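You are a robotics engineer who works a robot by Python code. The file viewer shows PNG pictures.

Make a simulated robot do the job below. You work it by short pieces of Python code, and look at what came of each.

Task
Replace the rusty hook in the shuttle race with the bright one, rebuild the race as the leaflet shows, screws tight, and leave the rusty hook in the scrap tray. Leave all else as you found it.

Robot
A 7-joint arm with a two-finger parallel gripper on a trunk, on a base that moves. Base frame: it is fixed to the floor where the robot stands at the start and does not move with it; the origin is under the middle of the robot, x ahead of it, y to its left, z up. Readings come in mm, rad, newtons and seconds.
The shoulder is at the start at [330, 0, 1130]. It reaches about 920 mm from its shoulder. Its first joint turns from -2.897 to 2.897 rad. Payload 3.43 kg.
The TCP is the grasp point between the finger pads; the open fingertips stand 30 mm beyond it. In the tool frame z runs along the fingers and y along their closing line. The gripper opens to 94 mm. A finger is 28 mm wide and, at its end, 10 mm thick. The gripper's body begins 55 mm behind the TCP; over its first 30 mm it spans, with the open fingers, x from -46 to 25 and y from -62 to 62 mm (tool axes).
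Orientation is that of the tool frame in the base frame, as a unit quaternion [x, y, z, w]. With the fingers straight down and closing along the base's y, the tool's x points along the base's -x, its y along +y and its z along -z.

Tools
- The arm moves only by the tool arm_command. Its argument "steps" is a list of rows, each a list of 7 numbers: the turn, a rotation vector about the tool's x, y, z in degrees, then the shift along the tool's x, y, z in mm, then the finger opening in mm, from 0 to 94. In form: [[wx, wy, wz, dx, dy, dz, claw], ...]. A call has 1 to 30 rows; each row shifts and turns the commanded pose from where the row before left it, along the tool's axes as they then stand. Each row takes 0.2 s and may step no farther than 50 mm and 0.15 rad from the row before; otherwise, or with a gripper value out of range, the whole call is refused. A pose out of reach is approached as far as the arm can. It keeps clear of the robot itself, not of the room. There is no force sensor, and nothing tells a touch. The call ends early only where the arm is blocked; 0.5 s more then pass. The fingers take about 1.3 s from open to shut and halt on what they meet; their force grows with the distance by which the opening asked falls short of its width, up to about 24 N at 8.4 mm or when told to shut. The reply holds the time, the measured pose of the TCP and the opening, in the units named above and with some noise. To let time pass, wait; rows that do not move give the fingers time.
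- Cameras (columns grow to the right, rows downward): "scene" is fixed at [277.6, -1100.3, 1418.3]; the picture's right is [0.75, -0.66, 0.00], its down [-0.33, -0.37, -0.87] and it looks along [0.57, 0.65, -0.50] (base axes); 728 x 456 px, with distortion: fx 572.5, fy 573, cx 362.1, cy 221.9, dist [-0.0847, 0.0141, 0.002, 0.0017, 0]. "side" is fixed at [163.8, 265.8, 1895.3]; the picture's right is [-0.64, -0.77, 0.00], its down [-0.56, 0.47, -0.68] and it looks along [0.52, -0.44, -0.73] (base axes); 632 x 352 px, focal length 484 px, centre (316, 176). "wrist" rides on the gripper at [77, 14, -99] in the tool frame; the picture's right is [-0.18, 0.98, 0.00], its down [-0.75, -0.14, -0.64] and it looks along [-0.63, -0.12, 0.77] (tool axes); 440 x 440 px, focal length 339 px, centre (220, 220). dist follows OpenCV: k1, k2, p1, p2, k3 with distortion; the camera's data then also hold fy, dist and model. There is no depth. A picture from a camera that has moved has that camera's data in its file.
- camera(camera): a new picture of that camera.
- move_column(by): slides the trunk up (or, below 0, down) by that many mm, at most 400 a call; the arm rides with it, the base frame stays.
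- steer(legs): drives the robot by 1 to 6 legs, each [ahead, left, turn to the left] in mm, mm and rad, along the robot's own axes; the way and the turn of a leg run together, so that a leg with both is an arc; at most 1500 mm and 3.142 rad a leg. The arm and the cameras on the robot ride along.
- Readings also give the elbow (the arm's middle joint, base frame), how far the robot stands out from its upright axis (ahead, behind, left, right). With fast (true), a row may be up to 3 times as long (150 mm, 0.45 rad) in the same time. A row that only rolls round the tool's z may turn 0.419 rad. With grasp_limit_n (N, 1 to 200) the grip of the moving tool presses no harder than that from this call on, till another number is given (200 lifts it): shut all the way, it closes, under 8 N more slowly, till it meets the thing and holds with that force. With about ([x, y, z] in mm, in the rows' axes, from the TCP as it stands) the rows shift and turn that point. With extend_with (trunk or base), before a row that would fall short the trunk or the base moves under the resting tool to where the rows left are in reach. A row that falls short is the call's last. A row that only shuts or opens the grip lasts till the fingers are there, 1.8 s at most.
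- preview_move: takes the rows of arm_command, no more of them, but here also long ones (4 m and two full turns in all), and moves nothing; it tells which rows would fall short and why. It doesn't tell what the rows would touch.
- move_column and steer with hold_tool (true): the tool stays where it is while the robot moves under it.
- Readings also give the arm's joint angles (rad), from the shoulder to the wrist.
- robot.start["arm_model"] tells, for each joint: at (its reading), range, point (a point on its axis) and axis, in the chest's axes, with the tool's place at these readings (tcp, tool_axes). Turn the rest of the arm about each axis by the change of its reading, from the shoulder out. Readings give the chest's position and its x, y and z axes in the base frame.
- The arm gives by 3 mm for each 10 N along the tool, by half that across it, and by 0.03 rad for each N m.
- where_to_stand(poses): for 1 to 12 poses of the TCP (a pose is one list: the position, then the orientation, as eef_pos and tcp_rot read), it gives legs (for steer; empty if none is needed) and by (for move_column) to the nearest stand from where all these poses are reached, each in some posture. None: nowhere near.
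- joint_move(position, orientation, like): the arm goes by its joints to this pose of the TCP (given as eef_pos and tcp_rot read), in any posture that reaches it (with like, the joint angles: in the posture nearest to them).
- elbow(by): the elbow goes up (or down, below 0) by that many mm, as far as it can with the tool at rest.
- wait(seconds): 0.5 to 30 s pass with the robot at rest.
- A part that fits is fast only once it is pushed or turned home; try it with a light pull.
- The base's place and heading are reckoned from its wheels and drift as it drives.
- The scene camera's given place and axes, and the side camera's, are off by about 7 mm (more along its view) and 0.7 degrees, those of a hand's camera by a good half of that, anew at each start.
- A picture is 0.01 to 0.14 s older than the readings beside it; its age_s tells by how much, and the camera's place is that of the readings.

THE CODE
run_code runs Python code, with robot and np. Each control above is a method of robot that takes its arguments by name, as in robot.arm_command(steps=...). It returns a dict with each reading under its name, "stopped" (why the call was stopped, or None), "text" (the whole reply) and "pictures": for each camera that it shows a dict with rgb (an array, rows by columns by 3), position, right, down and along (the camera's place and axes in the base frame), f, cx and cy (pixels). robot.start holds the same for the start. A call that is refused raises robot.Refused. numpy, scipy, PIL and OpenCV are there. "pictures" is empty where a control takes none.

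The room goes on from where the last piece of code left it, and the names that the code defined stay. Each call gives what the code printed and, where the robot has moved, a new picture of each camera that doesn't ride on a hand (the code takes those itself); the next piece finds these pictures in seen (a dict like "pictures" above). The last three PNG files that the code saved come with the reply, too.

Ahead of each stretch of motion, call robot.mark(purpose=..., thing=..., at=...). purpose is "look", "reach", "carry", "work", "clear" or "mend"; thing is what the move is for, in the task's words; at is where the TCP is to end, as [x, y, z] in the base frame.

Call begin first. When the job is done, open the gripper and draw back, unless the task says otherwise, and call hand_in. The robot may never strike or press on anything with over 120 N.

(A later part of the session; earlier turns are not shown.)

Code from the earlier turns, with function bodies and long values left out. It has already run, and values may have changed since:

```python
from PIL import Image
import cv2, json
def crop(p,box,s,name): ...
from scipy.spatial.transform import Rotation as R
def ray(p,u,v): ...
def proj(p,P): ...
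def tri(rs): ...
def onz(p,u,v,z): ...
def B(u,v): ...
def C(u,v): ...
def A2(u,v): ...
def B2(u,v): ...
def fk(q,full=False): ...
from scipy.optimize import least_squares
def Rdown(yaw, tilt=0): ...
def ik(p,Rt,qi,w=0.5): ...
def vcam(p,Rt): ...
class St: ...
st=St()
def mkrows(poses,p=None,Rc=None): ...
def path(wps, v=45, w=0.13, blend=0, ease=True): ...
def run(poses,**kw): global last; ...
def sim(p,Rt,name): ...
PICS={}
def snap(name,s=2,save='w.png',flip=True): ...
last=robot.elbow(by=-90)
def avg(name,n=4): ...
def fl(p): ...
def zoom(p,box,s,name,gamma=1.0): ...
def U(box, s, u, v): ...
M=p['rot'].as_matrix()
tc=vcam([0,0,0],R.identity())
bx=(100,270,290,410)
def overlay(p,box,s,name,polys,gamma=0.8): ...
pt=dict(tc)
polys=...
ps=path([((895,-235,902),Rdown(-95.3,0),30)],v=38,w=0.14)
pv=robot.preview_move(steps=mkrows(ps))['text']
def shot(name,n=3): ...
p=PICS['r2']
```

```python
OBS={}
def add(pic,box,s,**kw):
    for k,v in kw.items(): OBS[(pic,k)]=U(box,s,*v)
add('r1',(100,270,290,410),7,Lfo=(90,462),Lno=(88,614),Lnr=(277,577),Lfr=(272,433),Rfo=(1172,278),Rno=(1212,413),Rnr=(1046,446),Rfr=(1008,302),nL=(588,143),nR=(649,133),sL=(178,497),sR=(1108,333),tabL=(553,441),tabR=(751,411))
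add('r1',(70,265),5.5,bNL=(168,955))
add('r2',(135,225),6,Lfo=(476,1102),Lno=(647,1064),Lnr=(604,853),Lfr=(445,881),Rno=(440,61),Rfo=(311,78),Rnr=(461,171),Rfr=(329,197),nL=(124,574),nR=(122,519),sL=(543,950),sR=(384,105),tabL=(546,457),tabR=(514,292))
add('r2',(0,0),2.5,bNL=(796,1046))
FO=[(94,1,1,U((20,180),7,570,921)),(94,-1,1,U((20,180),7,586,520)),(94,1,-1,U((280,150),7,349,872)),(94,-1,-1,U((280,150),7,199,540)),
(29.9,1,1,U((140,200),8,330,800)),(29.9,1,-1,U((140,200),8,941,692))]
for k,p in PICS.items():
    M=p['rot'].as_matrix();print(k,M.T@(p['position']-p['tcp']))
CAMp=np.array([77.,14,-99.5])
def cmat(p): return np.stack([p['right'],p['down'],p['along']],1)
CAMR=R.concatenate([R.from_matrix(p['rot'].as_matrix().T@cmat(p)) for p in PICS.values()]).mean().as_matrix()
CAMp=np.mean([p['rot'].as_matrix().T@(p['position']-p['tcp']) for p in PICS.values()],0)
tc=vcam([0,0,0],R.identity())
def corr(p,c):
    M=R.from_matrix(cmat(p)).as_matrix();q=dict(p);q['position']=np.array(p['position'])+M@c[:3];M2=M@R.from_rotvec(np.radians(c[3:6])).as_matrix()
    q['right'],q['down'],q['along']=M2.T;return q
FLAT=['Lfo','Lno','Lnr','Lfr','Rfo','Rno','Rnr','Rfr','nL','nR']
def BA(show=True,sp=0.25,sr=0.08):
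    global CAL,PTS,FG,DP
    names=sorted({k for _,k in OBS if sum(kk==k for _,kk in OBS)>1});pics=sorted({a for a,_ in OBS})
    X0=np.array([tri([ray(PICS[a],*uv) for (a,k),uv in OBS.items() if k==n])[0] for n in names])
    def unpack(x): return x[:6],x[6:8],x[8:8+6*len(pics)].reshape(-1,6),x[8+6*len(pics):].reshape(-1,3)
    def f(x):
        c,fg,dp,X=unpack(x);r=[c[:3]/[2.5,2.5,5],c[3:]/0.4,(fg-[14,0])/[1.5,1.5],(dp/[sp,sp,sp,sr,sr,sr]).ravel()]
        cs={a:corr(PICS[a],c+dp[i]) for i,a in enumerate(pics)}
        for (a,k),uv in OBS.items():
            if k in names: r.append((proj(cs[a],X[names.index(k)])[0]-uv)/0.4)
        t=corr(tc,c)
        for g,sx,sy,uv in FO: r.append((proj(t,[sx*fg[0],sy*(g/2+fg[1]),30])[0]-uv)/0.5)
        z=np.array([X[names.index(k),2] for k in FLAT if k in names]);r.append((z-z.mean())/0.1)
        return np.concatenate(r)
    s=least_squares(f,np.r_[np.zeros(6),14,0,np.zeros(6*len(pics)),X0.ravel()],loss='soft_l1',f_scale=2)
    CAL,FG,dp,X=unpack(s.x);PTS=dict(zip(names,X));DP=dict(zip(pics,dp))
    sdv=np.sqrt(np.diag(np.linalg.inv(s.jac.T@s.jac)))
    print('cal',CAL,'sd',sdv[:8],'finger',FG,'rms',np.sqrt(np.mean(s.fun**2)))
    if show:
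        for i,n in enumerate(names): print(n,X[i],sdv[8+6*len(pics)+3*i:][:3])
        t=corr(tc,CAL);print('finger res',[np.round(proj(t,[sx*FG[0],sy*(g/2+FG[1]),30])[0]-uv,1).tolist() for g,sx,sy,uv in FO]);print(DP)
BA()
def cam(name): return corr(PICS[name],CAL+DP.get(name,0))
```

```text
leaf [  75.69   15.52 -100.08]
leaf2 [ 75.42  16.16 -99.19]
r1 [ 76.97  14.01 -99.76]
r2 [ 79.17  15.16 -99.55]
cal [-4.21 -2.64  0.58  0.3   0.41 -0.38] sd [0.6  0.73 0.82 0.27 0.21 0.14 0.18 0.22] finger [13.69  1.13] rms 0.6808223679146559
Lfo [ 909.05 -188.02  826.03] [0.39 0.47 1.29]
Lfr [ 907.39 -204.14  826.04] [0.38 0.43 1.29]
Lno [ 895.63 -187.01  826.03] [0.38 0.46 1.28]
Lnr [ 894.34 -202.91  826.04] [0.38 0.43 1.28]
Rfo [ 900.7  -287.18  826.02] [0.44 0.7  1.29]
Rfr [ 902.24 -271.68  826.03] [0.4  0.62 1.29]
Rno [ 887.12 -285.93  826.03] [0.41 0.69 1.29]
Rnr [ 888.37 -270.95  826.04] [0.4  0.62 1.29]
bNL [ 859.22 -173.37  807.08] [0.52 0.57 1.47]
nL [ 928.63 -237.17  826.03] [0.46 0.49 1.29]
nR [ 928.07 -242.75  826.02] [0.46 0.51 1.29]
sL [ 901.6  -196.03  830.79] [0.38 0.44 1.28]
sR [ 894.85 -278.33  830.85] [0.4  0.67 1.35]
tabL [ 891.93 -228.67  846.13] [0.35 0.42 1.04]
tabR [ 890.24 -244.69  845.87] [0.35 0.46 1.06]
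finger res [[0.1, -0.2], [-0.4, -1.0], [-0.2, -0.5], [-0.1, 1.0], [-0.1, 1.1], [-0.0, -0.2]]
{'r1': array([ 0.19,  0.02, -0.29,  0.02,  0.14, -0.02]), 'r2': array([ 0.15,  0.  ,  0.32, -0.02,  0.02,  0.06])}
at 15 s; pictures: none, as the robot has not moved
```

```python
for i in range(5):
    r=robot.wait(seconds=0.5);c=robot.camera(camera='wrist');q=c['pictures']['wrist']
    M=R.from_quat(r['tcp_rot']).as_matrix()
    print(r['eef_pos'],r['tcp_rot'],r['gripper_width'],q['position'],q['along']*100,M.T@(q['position']-r['eef_pos']),fk(np.array(r['joint angles']))[0]+r['chest position'],r['chest position'])
print(c['text'],c['taken'],PICS['r2']['position'],PICS['r2']['along']*100)
last=r
```

```text
[895.8, -235.1, 904.0] [0.74, 0.673, 0.0, -0.002] 29.9 [ 918.8 -158.3 1003.7] [-17.89 -61.65 -76.67] [ 78.9   15.34 -99.53] [ 895.95 -233.55  902.61] [457.8, -385.5, 1215.8]
[895.8, -235.2, 904.0] [0.74, 0.673, 0.0, -0.002] 29.9 [ 918.8 -158.3 1003.7] [-17.89 -61.66 -76.67] [ 79.    15.33 -99.53] [ 895.73 -234.13  902.02] [457.8, -385.5, 1215.8]
[895.8, -235.2, 904.0] [0.74, 0.673, 0.0, -0.002] 29.9 [ 918.8 -158.3 1003.7] [-17.88 -61.66 -76.67] [ 79.    15.33 -99.53] [ 895.95 -233.55  902.61] [457.8, -385.5, 1215.8]
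[895.8, -235.2, 904.0] [0.74, 0.673, 0.0, -0.002] 29.9 [ 918.8 -158.3 1003.8] [-17.88 -61.65 -76.67] [ 79.    15.33 -99.63] [ 895.95 -233.55  902.61] [457.8, -385.5, 1215.8]
[895.8, -235.2, 904.0] [0.74, 0.673, 0.0, -0.002] 29.9 [ 918.8 -158.3 1003.8] [-17.88 -61.65 -76.67] [ 79.    15.33 -99.63] [ 895.95 -233.55  902.61] [457.8, -385.5, 1215.8]
taken  [ 919.  -158.4 1004.1] [-17.99 -61.6  -76.69]
at 18 s; pictures: scene, side
```

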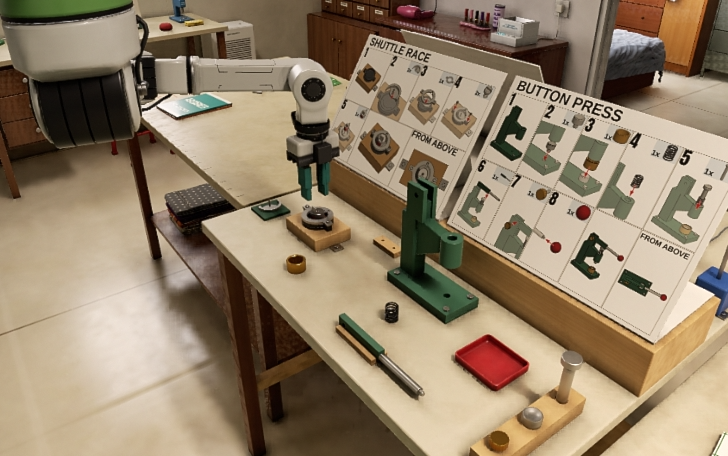

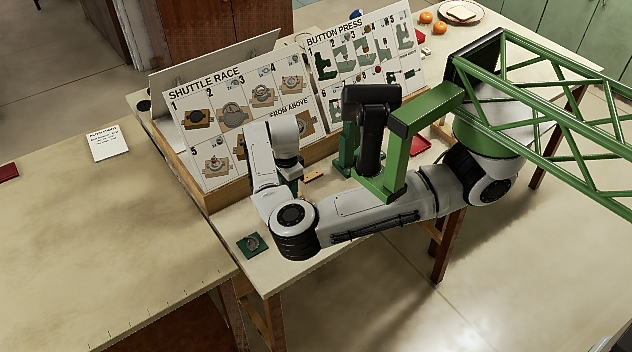

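```python
add('r1',(100,270),7,tabLb=(562,505),tabRb=(754,472))
add('r2',(135,225),6,tabLb=(545,516))
BA(sp=0.9,sr=0.15)
def tool(name):
    # true tool pose of a picture from its fitted camera
    c=cam(name);t=corr(tc,CAL);Rm=cmat(c)@cmat(t).T
    return c['position']-Rm@t['position'],R.from_matrix(Rm)
def circ(c,r,n=60,a0=0,a1=360):
    a=np.radians(np.linspace(a0,a1,n));return np.array(c)+np.stack([r*np.cos(a),r*np.sin(a),0*a],1)
def fitcirc(obs,z=None,r=None):
    # obs: list of (cam,[uv...])
    z0=830 if z is None else z;P=np.array([onz(obs[0][0],*uv,z0) for uv in obs[0][1]])
    def f(x):
        zz=x[2] if z is None else z;rr=x[3] if r is None else r
        return np.r_[[np.linalg.norm(onz(c,*uv,zz)[:2]-x[:2])-rr for c,uvs in obs for uv in uvs],1e-4*(x[2]-z0),1e-4*(x[3]-10)]
    s=least_squares(f,[*P.mean(0)[:2],z0,np.linalg.norm(P-P.mean(0),axis=1).mean()]);x=s.x.copy()
    if z is not None:x[2]=z
    if r is not None:x[3]=r
    return x,np.sqrt(np.mean(s.fun**2))
def UU(box,s,l): return [U(box,s,*a) for a in l]
o1=(100,270);o2=(135,225)
print('case top',fitcirc([(cam('r1'),UU(o1,7,[(471,420),(830,405),(655,240),(640,590),(520,300),(780,285),(770,545),(520,540)])),(cam('r2'),UU(o2,6,[(282,460),(620,460),(450,301),(455,624),(330,345),(570,570),(335,575)]))]))
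print('ring out',fitcirc([(cam('r1'),UU(o1,7,[(660,96),(650,862),(400,210),(900,175),(400,750),(930,725)])),(cam('r2'),UU(o2,6,[(72,540),(830,520),(600,195),(200,800),(720,775)]))]))
print('ring in',fitcirc([(cam('r1'),UU(o1,7,[(394,450),(916,440),(650,711),(700,202)])),(cam('r2'),UU(o2,6,[(710,505),(450,743),(455,274),(300,690)]))]))
for n in ['r1','r2']:
    tp,tR=tool(n);print(n,tp,(tR*PICS[n]['cR'].inv()).as_rotvec(degrees=True),'cmd',PICS[n]['cp'],'read',PICS[n]['tcp'])
tp,tR=tool('r2');tab=(PTS['tabL']+PTS['tabR'])/2;print('tab in tool',tR.inv().apply(tab-tp),tR.inv().apply(PTS['tabL']-PTS['tabR']),tR.inv().apply(PTS['Lfo']-PTS['Rfo']))
```

```text
cal [-3.87 -3.21  0.33  0.08  0.27 -0.41] sd [0.64 0.74 0.85 0.28 0.23 0.14 0.18 0.22] finger [13.73  1.17] rms 0.6653666645389027
Lfo [ 909.04 -188.2   826.76] [0.91 0.86 2.45]
Lfr [ 907.36 -204.25  826.78] [0.9  0.84 2.45]
Lno [ 895.67 -187.18  826.76] [0.85 0.86 2.44]
Lnr [ 894.37 -203.01  826.77] [0.84 0.84 2.44]
Rfo [ 900.6  -287.11  826.75] [0.9  1.41 2.45]
Rfr [ 902.16 -271.63  826.77] [0.9  1.26 2.45]
Rno [ 887.05 -285.86  826.76] [0.85 1.4  2.45]
Rnr [ 888.32 -270.89  826.77] [0.84 1.25 2.45]
bNL [ 859.38 -173.63  807.71] [0.88 0.94 2.72]
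nL [ 928.48 -237.18  826.77] [1.06 0.99 2.45]
nR [ 927.92 -242.75  826.75] [1.06 1.03 2.45]
sL [ 901.62 -196.15  831.46] [0.87 0.84 2.4 ]
sR [ 894.79 -278.28  831.5 ] [0.87 1.33 2.44]
tabL [ 891.97 -228.65  846.58] [0.81 0.89 2.14]
tabLb [ 891.54 -228.51  834.98] [0.85 0.92 2.35]
tabR [ 890.27 -244.65  846.33] [0.81 0.99 2.15]
finger res [[0.2, -0.2], [-0.3, -1.0], [-0.1, -0.5], [0.1, 0.9], [-0.0, 1.1], [-0.1, -0.2]]
{'r1': array([ 0.4 ,  0.22, -0.68,  0.04,  0.13, -0.04]), 'r2': array([ 0.24, -0.1 ,  0.8 , -0.05,  0.01,  0.11])}
case top (array([ 897.96, -237.37,  834.1 ,   15.54]), np.float64(0.2720628336119713))
ring out (array([ 898.02, -237.65,  826.89,   34.38]), np.float64(0.51495042262463))
ring in (array([ 897.77, -237.08,  827.21,   23.12]), np.float64(0.16612253577884442))
r1 [ 892.68 -250.4   937.38] [ 0.02 -0.2  -0.03] cmd [ 893. -250.  935.] read [ 893.3 -249.9  936.8]
r2 [ 896.3  -233.83  903.81] [ 0.01  0.12 -0.28] cmd [ 895. -235.  902.] read [ 895.9 -235.3  904.3]
tab in tool [-3.31 -4.76 57.37] [16.09  0.14 -0.25] [99.26 -1.21 -0.01]
at 18 s; pictures: none, as the robot has not moved
```

```python
def go(p=None,yaw=None,g=None,v=30,w=0.13,via=(),blend=0.0,ease=True,Rt=None,**kw):
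    Rn=Rt if Rt is not None else (st.R if yaw is None else Rdown(yaw))
    ps=path(list(via)+[(st.p if p is None else np.array(p,float),Rn,st.g if g is None else g)],v=v,w=w,blend=blend,ease=ease)
    return run(ps,**kw)
def grip(g,**kw): return run([(st.p.copy(),st.R,g)],**kw)
tgt=st.p+st.R.apply([-3.3,-4.8,36.8]);print(tgt)
robot.mark(purpose="reach",thing="bobbin case",at=tgt.round().tolist())
go(tgt,g=14,v=12,via=[(tgt+[0,0,18],st.R,20)],blend=0.5)
p=shot('r3');zoom(p,(110,150,330,370),5,'a.png',1.0)
crop(robot.camera(camera='scene')['pictures']['scene'],(285,170,355,250),10,'b.png')
```

```text
[ 889.92 -237.84  865.2 ]
t 19.1 pos [889.5, -238.6, 867.3] err [-0.42 -0.76  2.1 ] roterr [-0.   -0.   -0.05] grip 13.6 q [-1.222, 1.316, 1.712, 1.67, -1.302, -1.461, 1.183] stopped None
at 19 s; pictures: scene, side, a.png, b.png
```

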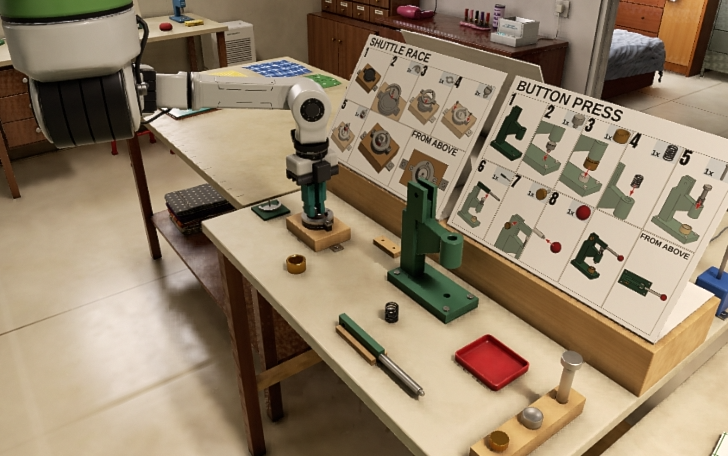

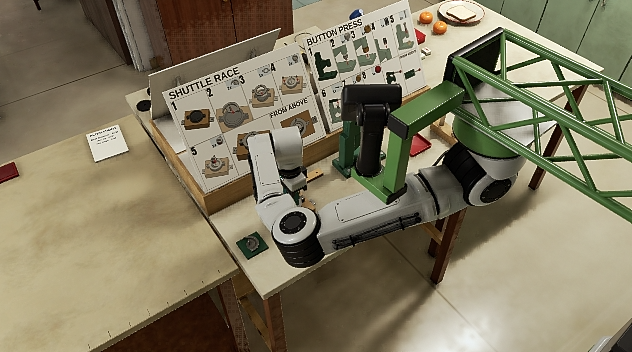

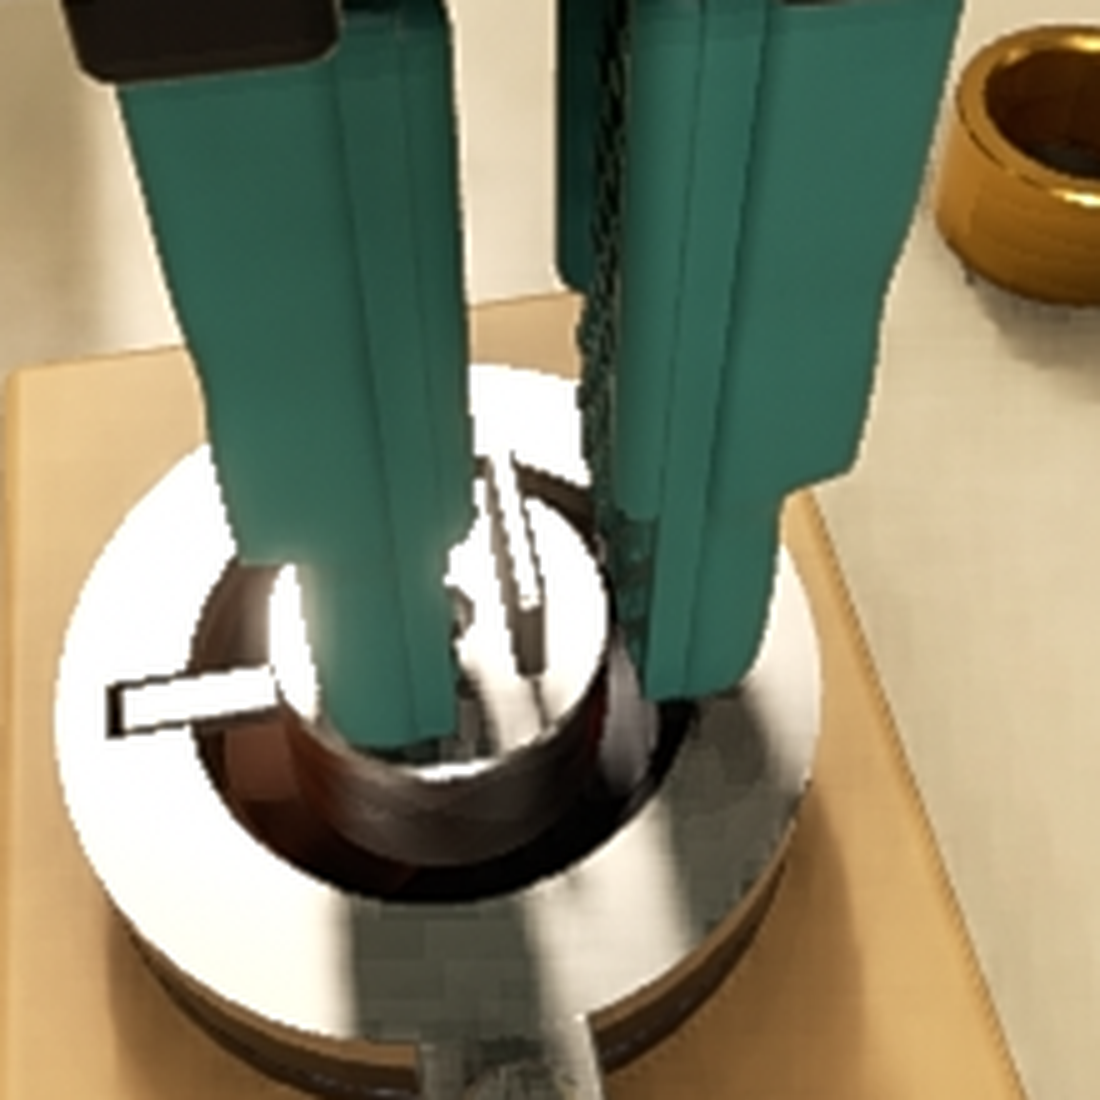

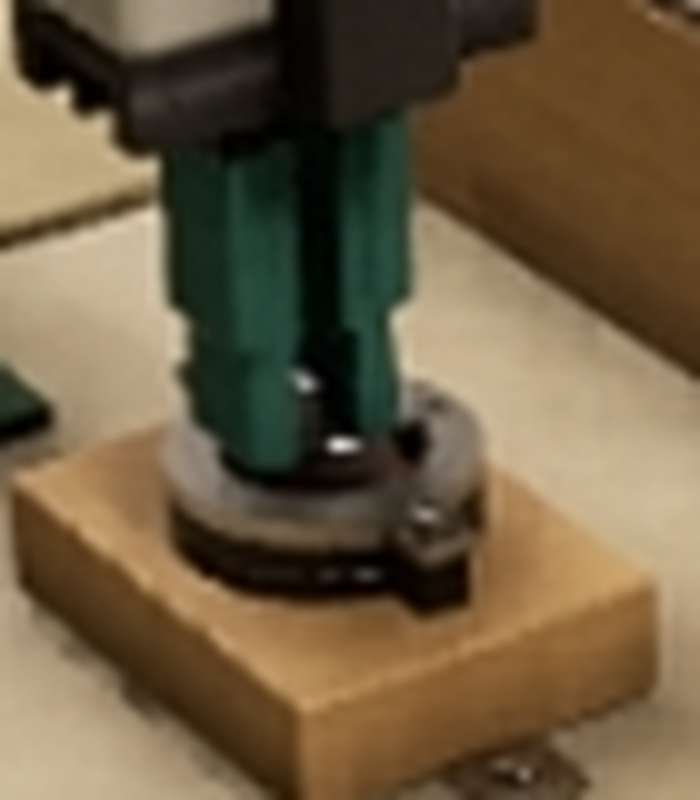

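```python
add('r3',(110,150),5,nL=(108,740),nR=(107,684),Lfr=(420,1043),Lnr=(590,1014),tabL=(531,606),tabR=(501,457),tabLb=(535,675))
FO+=[(13.6,1,1,U((110,150),5,456,733)),(13.6,1,-1,U((110,150),5,647,700))]
BA(show=False,sp=0.9,sr=0.15)
def rep():
    for n in DP:
        tp,tR=tool(n);print(n,tp,'true-cmd',tp-PICS[n]['cp'],(tR*PICS[n]['cR'].inv()).as_rotvec(degrees=True),'true-read',tp-PICS[n]['tcp'],'dp',DP[n])
rep()
tp,tR=tool('r3')
for k in ['tabL','tabR','tabLb','Lnr']: print(k,PTS[k],tR.inv().apply(PTS[k]-tp))
```

```text
cal [-3.59 -3.32  0.07  0.    0.19 -0.41] sd [0.59 0.7  0.64 0.26 0.21 0.15 0.17 0.15] finger [13.81  1.24] rms 0.6911921240392491
r1 [ 892.56 -250.12  937.47] true-cmd [-0.44 -0.12  2.47] [ 0.05 -0.21 -0.05] true-read [-0.74 -0.22  0.67] dp [ 0.6   0.14 -0.87  0.04  0.14 -0.  ]
r2 [ 896.15 -233.67  903.86] true-cmd [1.15 1.33 1.86] [ 0.02  0.11 -0.27] true-read [ 0.25  1.63 -0.44] dp [ 0.05 -0.14  0.69 -0.04  0.01  0.11]
r3 [ 890.04 -237.59  866.96] true-cmd [0.12 0.26 1.76] [-0.07  0.04 -0.17] true-read [ 0.54  1.01 -0.34] dp [ 0.36  0.13  0.25 -0.03  0.01 -0.03]
tabL [ 891.8  -228.36  847.1 ] [ 9.38  0.88 19.84]
tabR [ 890.19 -244.32  846.22] [-6.66  0.8  20.75]
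tabLb [ 891.47 -228.26  835.8 ] [ 9.46  0.55 31.14]
Lnr [ 894.14 -202.7   827.19] [35.18  0.78 39.72]
at 19 s; pictures: none, as the robot has not moved
```

```python
robot.mark(purpose="reach",thing="bobbin case",at=(st.p+st.R.apply([0.7,0.7,0.3])).round().tolist())
run([(st.p+st.R.apply([0.7,0.7,0.3]),st.R,7),(st.p+st.R.apply([0.7,0.7,0.3]),st.R,0)]+[(st.p+st.R.apply([0.7,0.7,0.3]),st.R,0)]*3)
CASE_P=st.p.copy();CASE_R=st.R
p=shot('case_in');zoom(p,(110,150,330,370),4,'a.png',1.0)
robot.mark(purpose="work",thing="bobbin case",at=(st.p+[0,0,35]).round().tolist())
run([(CASE_P+[0,0,z],st.R,0) for z in (1.5,4,8,14,22,30,35)])
p=shot('case_up');zoom(p,(110,150,330,440),4,'b.png',1.0)
crop(robot.camera(camera='scene')['pictures']['scene'],(285,160,355,250),10,'c.png')
```

```text
t 20.4 pos [890.4, -236.9, 866.5] err [-0.28  0.31  1.6 ] roterr [ 0.16 -0.01 -0.05] grip 1.7 q [-1.222, 1.316, 1.712, 1.667, -1.302, -1.459, 1.187] stopped None
t 22.1 pos [890.6, -238.5, 899.7] err [-0.08 -1.29 -0.2 ] roterr [-0.   -0.   -0.05] grip 1.7 q [-1.223, 1.367, 1.672, 1.696, -1.356, -1.497, 1.173] stopped None
at 22 s; pictures: scene, side, a.png, b.png, c.png
```

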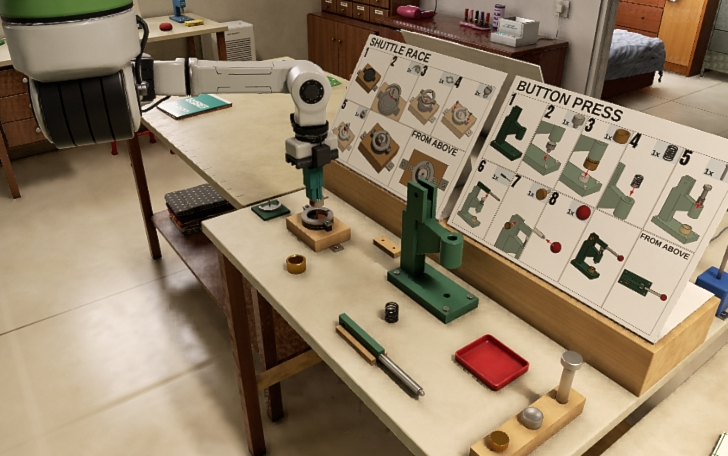

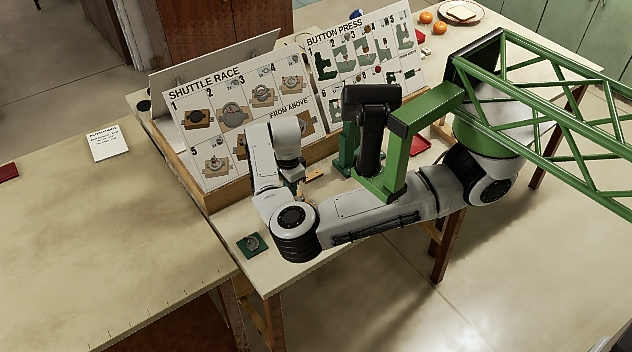

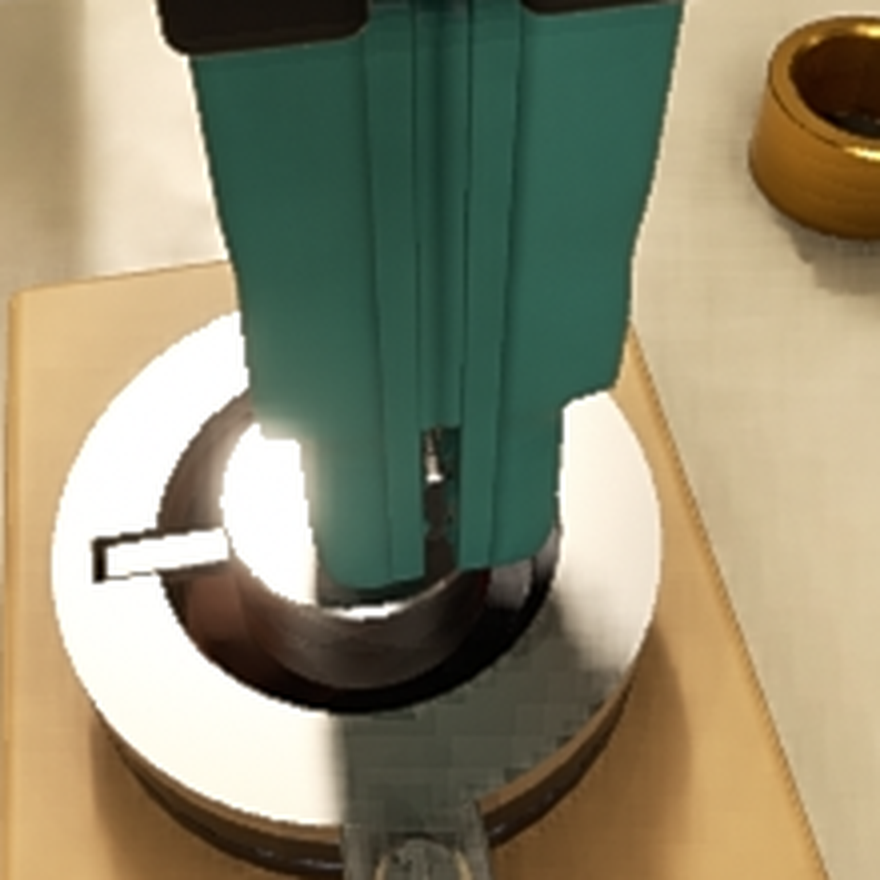

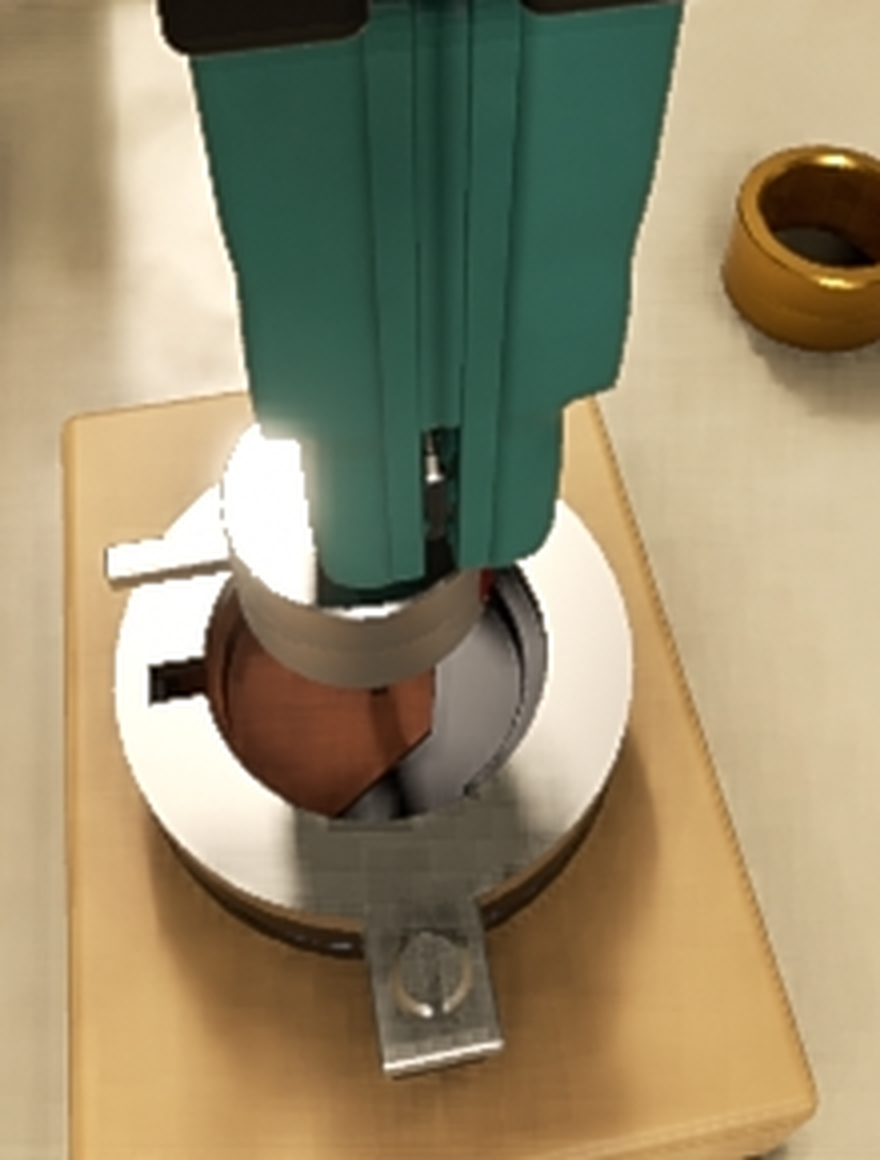

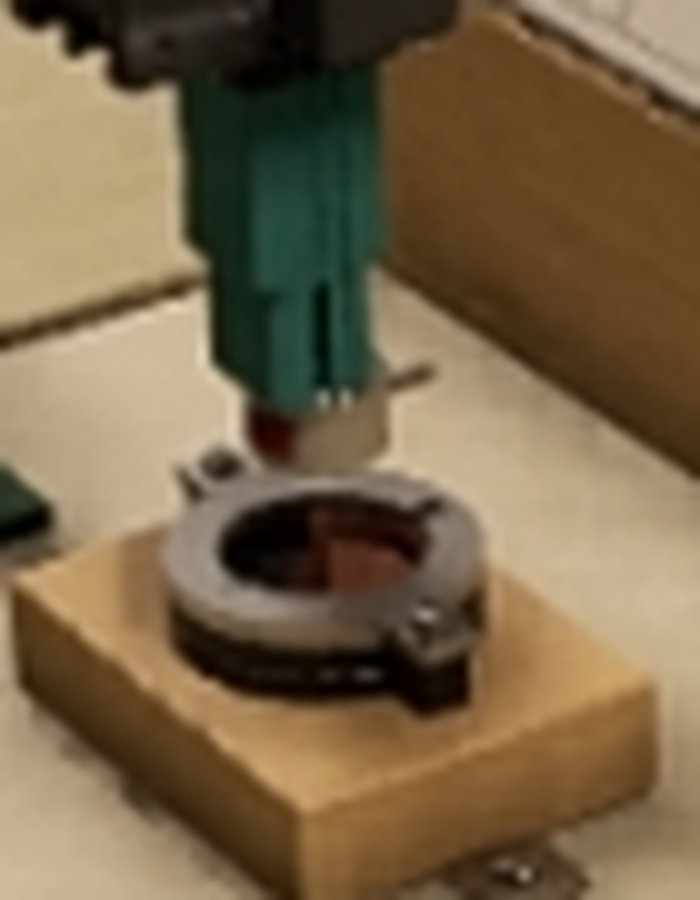

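```python
add('case_up',(110,150),4,nL=(150,704),nR=(149,666),Lfo=(384,1071),Lno=(504,1043),Lfr=(364,922),Lnr=(476,898),bNL=(818,1112),bFR=(62,421))
add('r1',(70,265),5.5,bFR=(1070,52),bNR=(1280,728),bFL=(203,187))
add('r3',(110,150),5,bFR=(8,375))
add('case_in',(110,150),4,nL=(94,583),nR=(93,540),Lfr=(343,826),Lnr=(477,802),bFR=(9,292))
BA(show=False,sp=0.9,sr=0.15);rep()
T=corr(tc,CAL)
def onvert(c,uv,xy):
    o,d=ray(c,*uv);t=((np.array(xy)[:2]-o[:2])@d[:2])/(d[:2]@d[:2]);return o+t*d
zb=PTS['bNL'][2];print(PTS['bNL'],PTS['bFR'],PTS['Lfr'])
a=onz(cam('r1'),*U((70,265),5.5,1280,728),zb);print('block NR',a,onvert(cam('r1'),U((70,265),5.5,1232,800),a))
print('holder corner',tri([ray(cam('r1'),*U((280,150),7,127,745)),ray(cam('r2'),*U((0,0),2.5,258,588))]))
tp,tR=tool('case_in');RC=np.mean([PTS[k] for k in ['Lfo','Lno','Rfo','Rno']],0);print('race centre',RC,'in tool',tR.inv().apply(RC-tp))
ax=tR.inv().apply(RC-tp)
for z in [46,48,50,52,54]:
    uv=(440-proj(T,circ([ax[0],ax[1],z],15.5))-[110,150])*4;print(z,uv[uv[:,1].argmax()])
for z in [31,32,33]:
    uv=(440-proj(T,circ([ax[0],ax[1],z],15.5))-[110,150])*4;print(z,uv[uv[:,1].argmax()])
zoom(PICS['case_up'],(0,130,440,440),3,'a.png',1.0)
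```

```text
cal [-3.4  -3.5   0.08 -0.07  0.12 -0.44] sd [0.52 0.69 0.63 0.26 0.19 0.14 0.16 0.15] finger [13.81  1.23] rms 0.6692498934901403
case_in [ 890.96 -236.79  866.74] true-cmd [0.28 0.42 1.84] [ 0.04  0.15 -0.15] true-read [0.56 0.11 0.24] dp [-0.18  0.07  0.86  0.06 -0.05 -0.06]
case_up [ 891.61 -236.48  900.75] true-cmd [0.93 0.73 0.85] [-0.13 -0.   -0.17] true-read [1.01 2.02 1.05] dp [ 0.42  0.43 -0.31 -0.09  0.03  0.03]
r1 [ 892.57 -249.72  937.53] true-cmd [-0.43  0.28  2.53] [ 0.06 -0.23 -0.04] true-read [-0.73  0.18  0.73] dp [ 0.94  0.07 -0.98  0.02  0.17 -0.  ]
r2 [ 896.19 -233.47  903.79] true-cmd [1.19 1.53 1.79] [ 0.04  0.11 -0.28] true-read [ 0.29  1.83 -0.51] dp [ 0.04 -0.29  0.61 -0.02  0.    0.12]
r3 [ 890.05 -237.32  867.05] true-cmd [0.13 0.52 1.85] [-0.08  0.02 -0.16] true-read [ 0.55  1.28 -0.25] dp [ 0.24 -0.01  0.02 -0.03  0.03 -0.02]
[ 859.43 -173.11  808.4 ] [ 937.72 -300.45  806.17] [ 907.48 -203.66  827.49]
block NR [ 849.14 -292.38  808.4 ] [ 848.61 -292.68  774.01]
holder corner (array([ 961.96, -344.42,  778.83]), [0.08, 0.08])
race centre [ 897.98 -236.54  827.48] in tool [ 0.9   7.07 39.24]
46 [352.11 673.24]
48 [352.93 680.75]
50 [353.75 688.1 ]
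52 [354.54 695.31]
54 [355.32 702.38]
31 [345.31 611.68]
32 [345.8 616.1]
33 [346.28 620.47]
at 22 s; pictures: a.png
```

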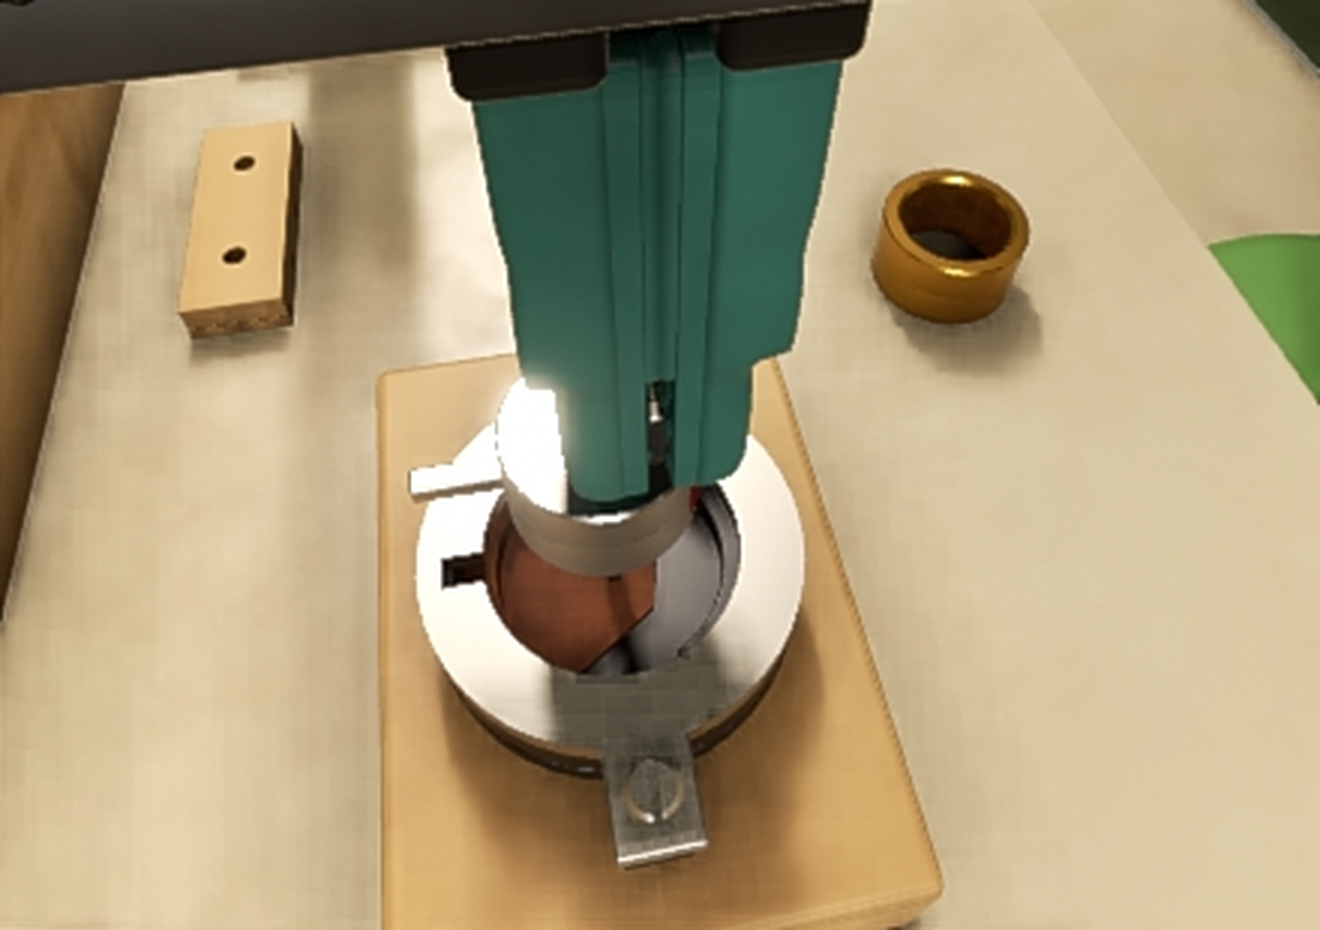

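```python
print(onz(cam('case_up'),*U((0,130),3,955,215),798))
CPARK=np.array([790,-122,826.5])
robot.mark(purpose="carry",thing="bobbin case",at=CPARK.tolist())
ps=path([((825,-160,893),st.R,0),(CPARK+[0,0,28],st.R,0),(CPARK+[0,0,6],st.R,0)],v=30,blend=0.7)+[(CPARK+[0,0,z],st.R,0) for z in (2.5,0)]
print(robot.preview_move(steps=mkrows(ps))['text'])
run(ps)
p=shot('case_dn');zoom(p,(0,130,440,440),3,'a.png',1.0)
crop(robot.camera(camera='scene')['pictures']['scene'],(205,170,295,260),10,'c.png')
```

```text
[ 783.69 -317.5   798.  ]
every row is in reach
t 24.4 pos [791.0, -120.5, 828.9] err [1.  1.5 2.4] roterr [-0.   -0.   -0.05] grip 1.7 q [-1.6, 1.312, 1.831, 1.737, -1.269, -1.367, 1.463] stopped None
at 24 s; pictures: scene, side, a.png, c.png
```

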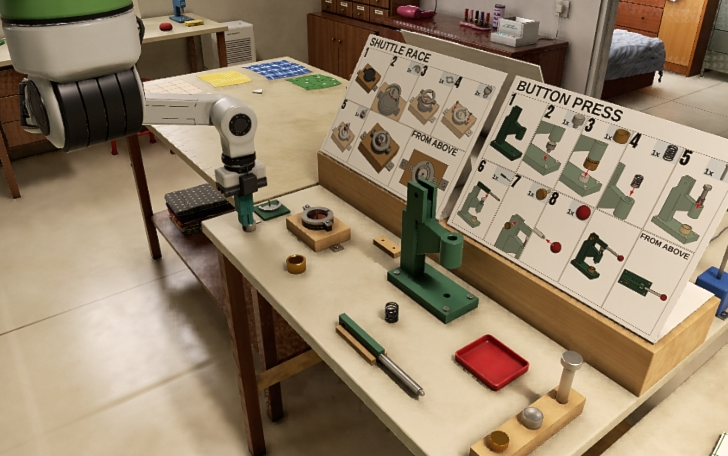

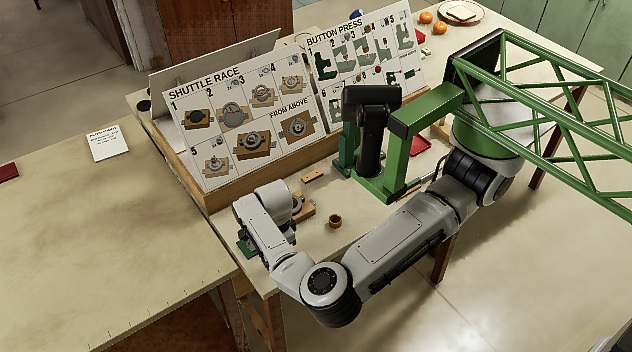

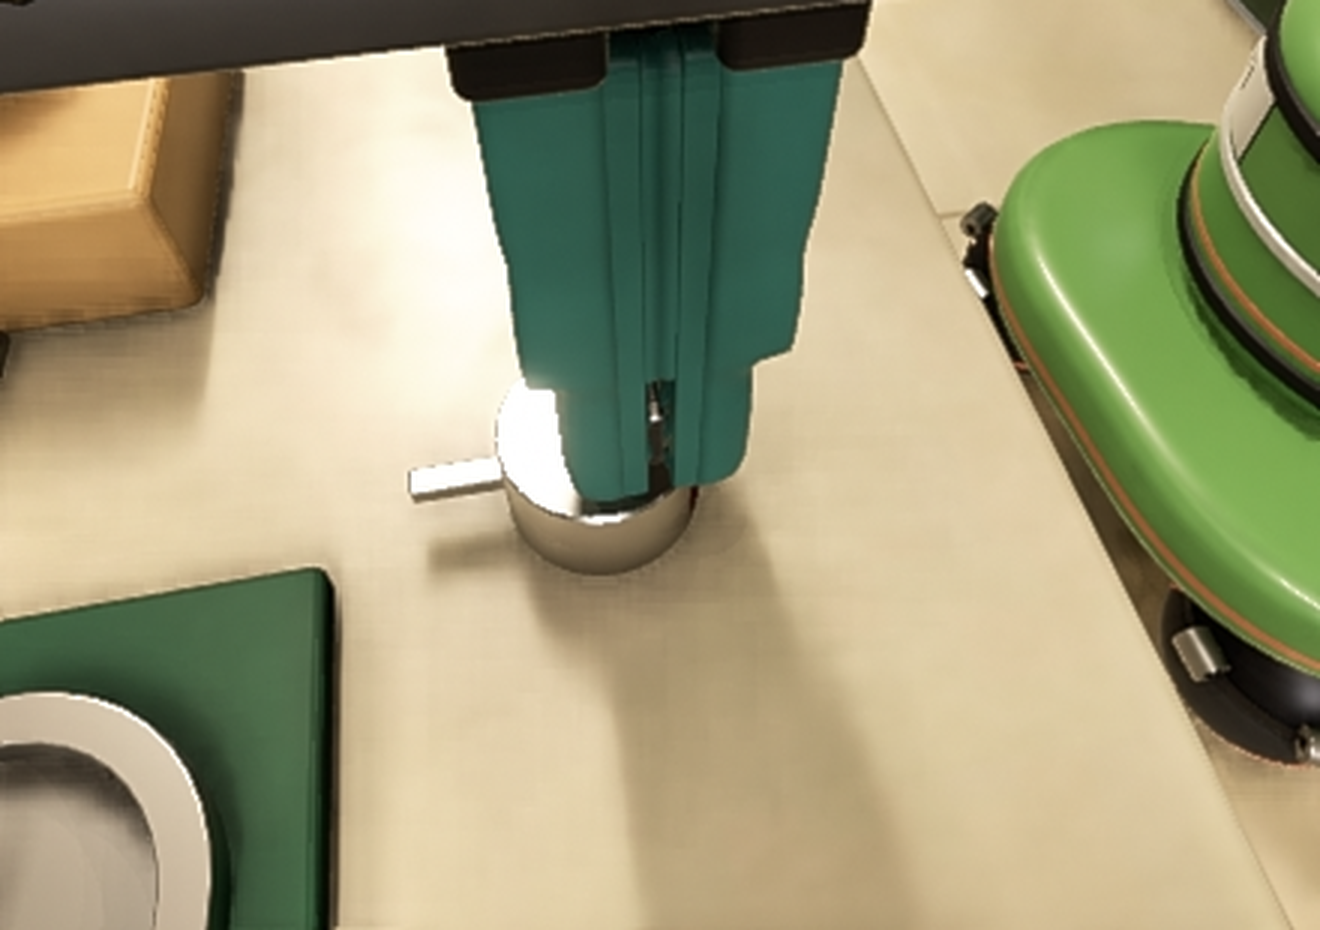

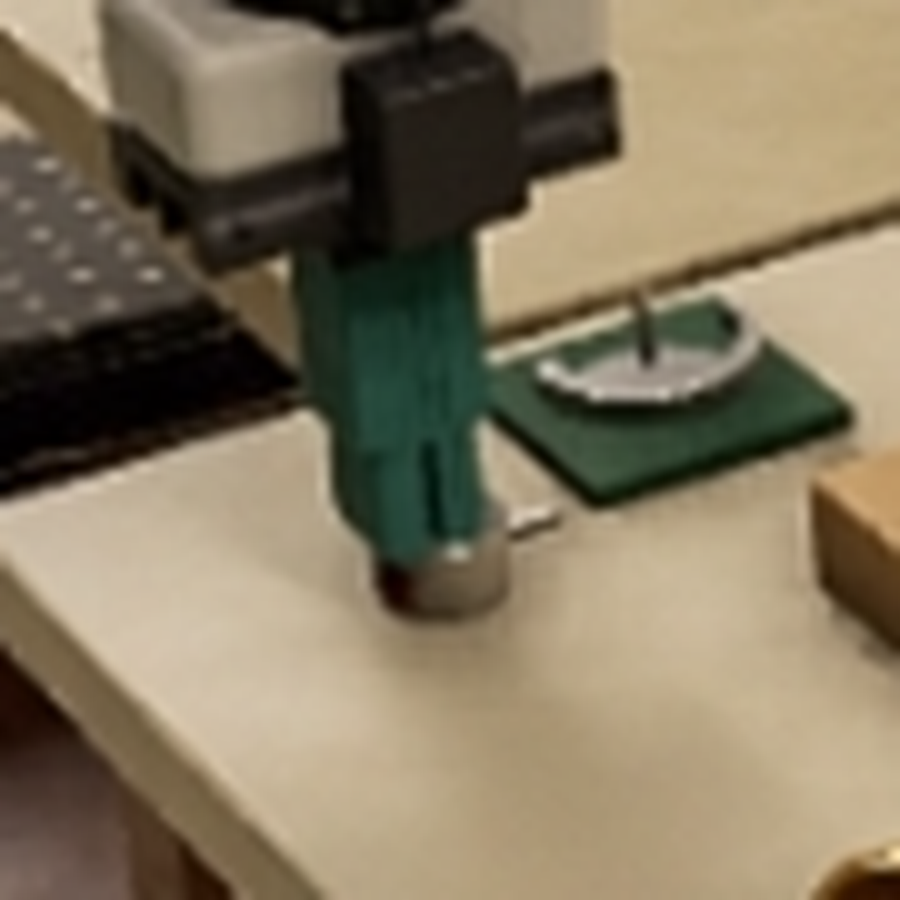

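```python
c=cam('case_dn');tp,tR=tool('case_dn');print(tp)
print(tri([ray(c,*U((0,130),3,138,198)),ray(cam('r2'),*OBS[('r2','bNL')]),ray(cam('r1'),*OBS[('r1','bNL')])]))
a=onvert(c,U((0,130),3,138,198),PTS['bNL']);print(a,onvert(c,U((0,130),3,203,304),a))
print(np.abs(fl(PICS['case_dn']).astype(int)-fl(PICS['case_up']))[280:295,135:165].mean())
im=np.hstack([fl(PICS[k])[240:340,125:255] for k in ['case_up','case_dn']]);crop(im,(0,0,260,100),6,'a.png')
```

```text
[ 791.36 -119.41  828.22]
(array([ 859.92, -172.94,  808.2 ]), [1.04, 0.64, 0.45])
[ 860.89 -172.56  808.11] [ 860.09 -172.86  780.02]
16.63851851851852
at 24 s; pictures: a.png
```

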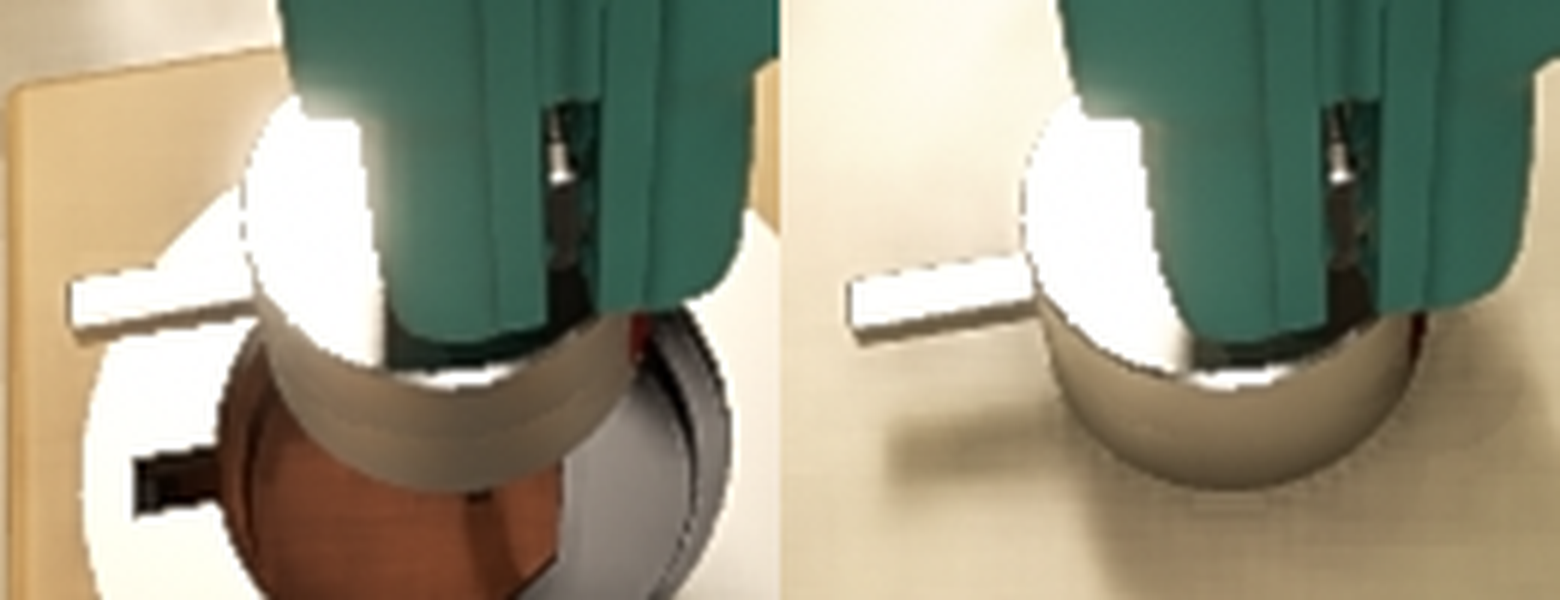

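```python
robot.mark(purpose="clear",thing="bobbin case",at=(st.p+[0,0,40]).round().tolist())
grip(14);p=shot('case_rel')
im=np.hstack([fl(PICS[k])[240:340,125:255] for k in ['case_dn','case_rel']]);crop(im,(0,0,260,100),6,'a.png')
# geometry of press and leaflet box in the hand's frame
cl=cam('leaf')
off=np.array([0,14,-4.])
print('holes',[tri([ray(cl,*U((0,0),2.5,*a)),ray(cam('r2'),*U((0,0),2.5,*b)),ray(cam('case_up'),*U((0,130),3,*c_))]) for a,b,c_ in [((289,1092),(210,533),(234,256)),((374,1081),(217,457),(244,162))]])
print('box foot',[onz(cam('r1'),*U((0,0),2.5,*a),778.5) for a in [(240,584),(780,511),(1090,468)]],[onz(cam('r2'),*U((0,0),2.5,*a),778.5) for a in [(112,400),(5,925)]])
print('press top',[onz(cl,*U((0,0),2.5,*a),986) for a in [(541,695),(548,736),(690,726),(672,683)]],'step',[onz(cl,*U((0,0),2.5,*a),935) for a in [(517,846),(521,907)]])
print('press base',onz(cam('r1'),*U((0,0),2.5,1040,515),796),onz(cam('r1'),*U((0,0),2.5,1022,551),778.5))
for y in [-150,-160,-170,140,150,160]:
    ps=path([((901,-197,862),Rdown(-95.3),20),((901,-197,862),Rdown(-95.3+(y+95.3)/2),20),((901,-197,862),Rdown(y),20)],v=100,w=0.4,ease=False)
    print(y,robot.preview_move(steps=mkrows(ps))['text'])
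```

```text
t 25.2 pos [791.4, -120.2, 828.8] err [1.4 1.8 2.3] roterr [ 0.16 -0.01 -0.05] grip 14.0 q [-1.599, 1.312, 1.831, 1.735, -1.267, -1.367, 1.463] stopped None
holes [(array([ 973.38, -361.59,  790.72]), [0.16, 0.09, 0.18]), (array([ 970.01, -397.64,  791.21]), [0.05, 0.06, 0.05])]
box foot [array([1037.04, -168.49,  778.5 ]), array([1018.11, -384.54,  778.5 ]), array([1006.44, -524.7 ,  778.5 ])] [array([1012.82, -457.27,  778.5 ]), array([1028.77, -253.41,  778.5 ])]
press top [array([ 950.14, -482.02,  986.  ]), array([ 928.31, -480.57,  986.  ]), array([ 921.79, -522.71,  986.  ]), array([ 945.13, -524.4 ,  986.  ])] step [array([ 939.62, -468.17,  935.  ]), array([ 913.91, -465.87,  935.  ])]
press base [ 976.25 -469.18  796.  ] [ 973.27 -467.76  778.5 ]
-150 every row is in reach
-160 every row is in reach
-170 every row is in reach
140 every row is in reach
150 every row is in reach
160 every row is in reach
at 25 s; pictures: scene, side, a.png
```

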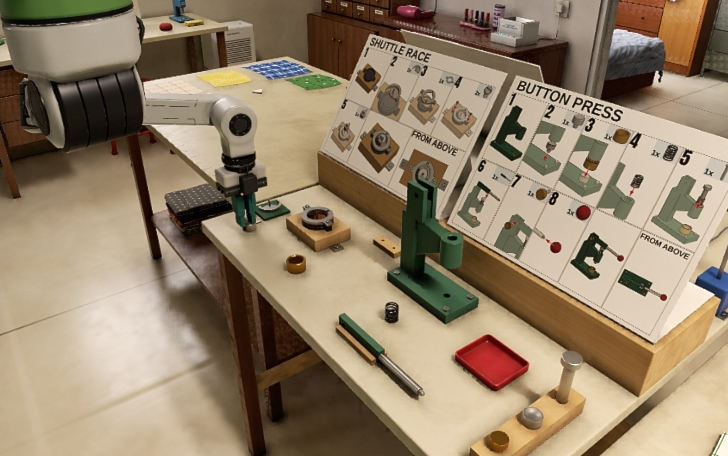

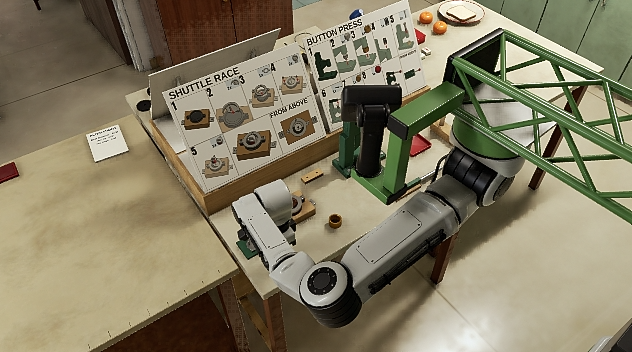

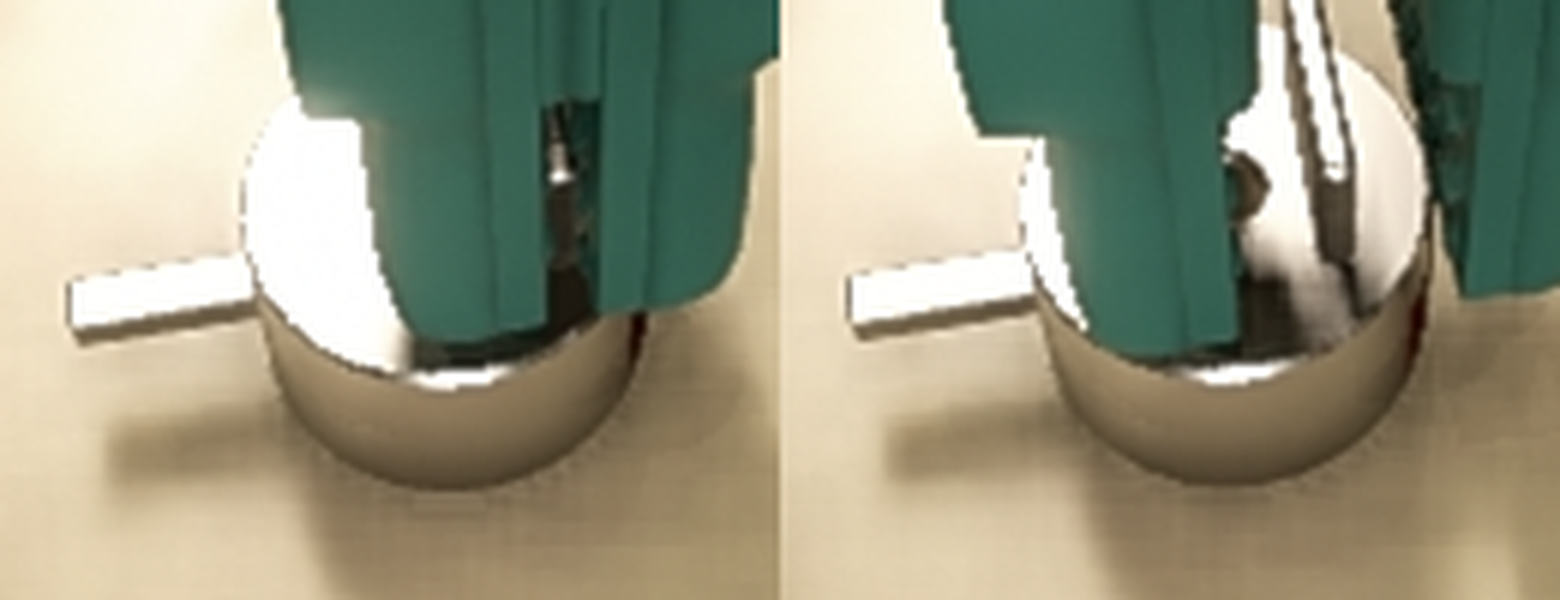

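```python
print(PTS['sL'],PTS['sR'])
CASE_PARK=st.p.copy()
tgt=np.array([901.1,-196.3,872])
robot.mark(purpose="reach",thing="left screw",at=[901,-196,857])
ps=path([(st.p+[0,0,25],Rdown(-95.3),18),((830,-150,882),Rdown(-120),20),(tgt+[-8,5,8],Rdown(-167),20),(tgt,Rdown(-175.3),20)],v=35,w=0.14,blend=0.6)
print(len(ps),robot.preview_move(steps=mkrows(ps))['text'])
run(ps);print(last['text'])
p=shot('sL1');zoom(p,(60,170,380,440),4,'a.png',1.0)
```

```text
[ 901.56 -195.64  832.13] [ 894.66 -277.58  832.2 ]
12 every row is in reach
t 28.0 pos [902.2, -196.1, 874.0] err [1.1 0.2 2. ] roterr [0.11 0.23 0.  ] grip 19.1 q [-1.232, 1.407, 1.773, 1.571, -1.403, -1.374, 2.686] stopped None
time_s: 28.0
eef_pos: [902.2, -196.1, 874.0]
tcp_rot: [0.999, 0.041, -0.002, -0.001]
gripper_width: 19.1
joint angles: [-1.232, 1.407, 1.773, 1.571, -1.403, -1.374, 2.686]
elbow: [611.2, -51.5, 1146.9]
joints allow a turn about the tool's z of: [0.175, -5.934]
trunk travel left (down, up): [-411.0, 199.0]
robot x, y, heading: [127.3, -383.8, -0.002]
stands out: [880.0, 450.0, 400.0, 306.0]
chest position: [457.2, -386.3, 1217.8]
chest axes: [[1.0, -0.0011, -0.0002], [0.0011, 1.0, -0.0001], [0.0002, 0.0001, 1.0]]
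at 28 s; pictures: scene, side, a.png
```

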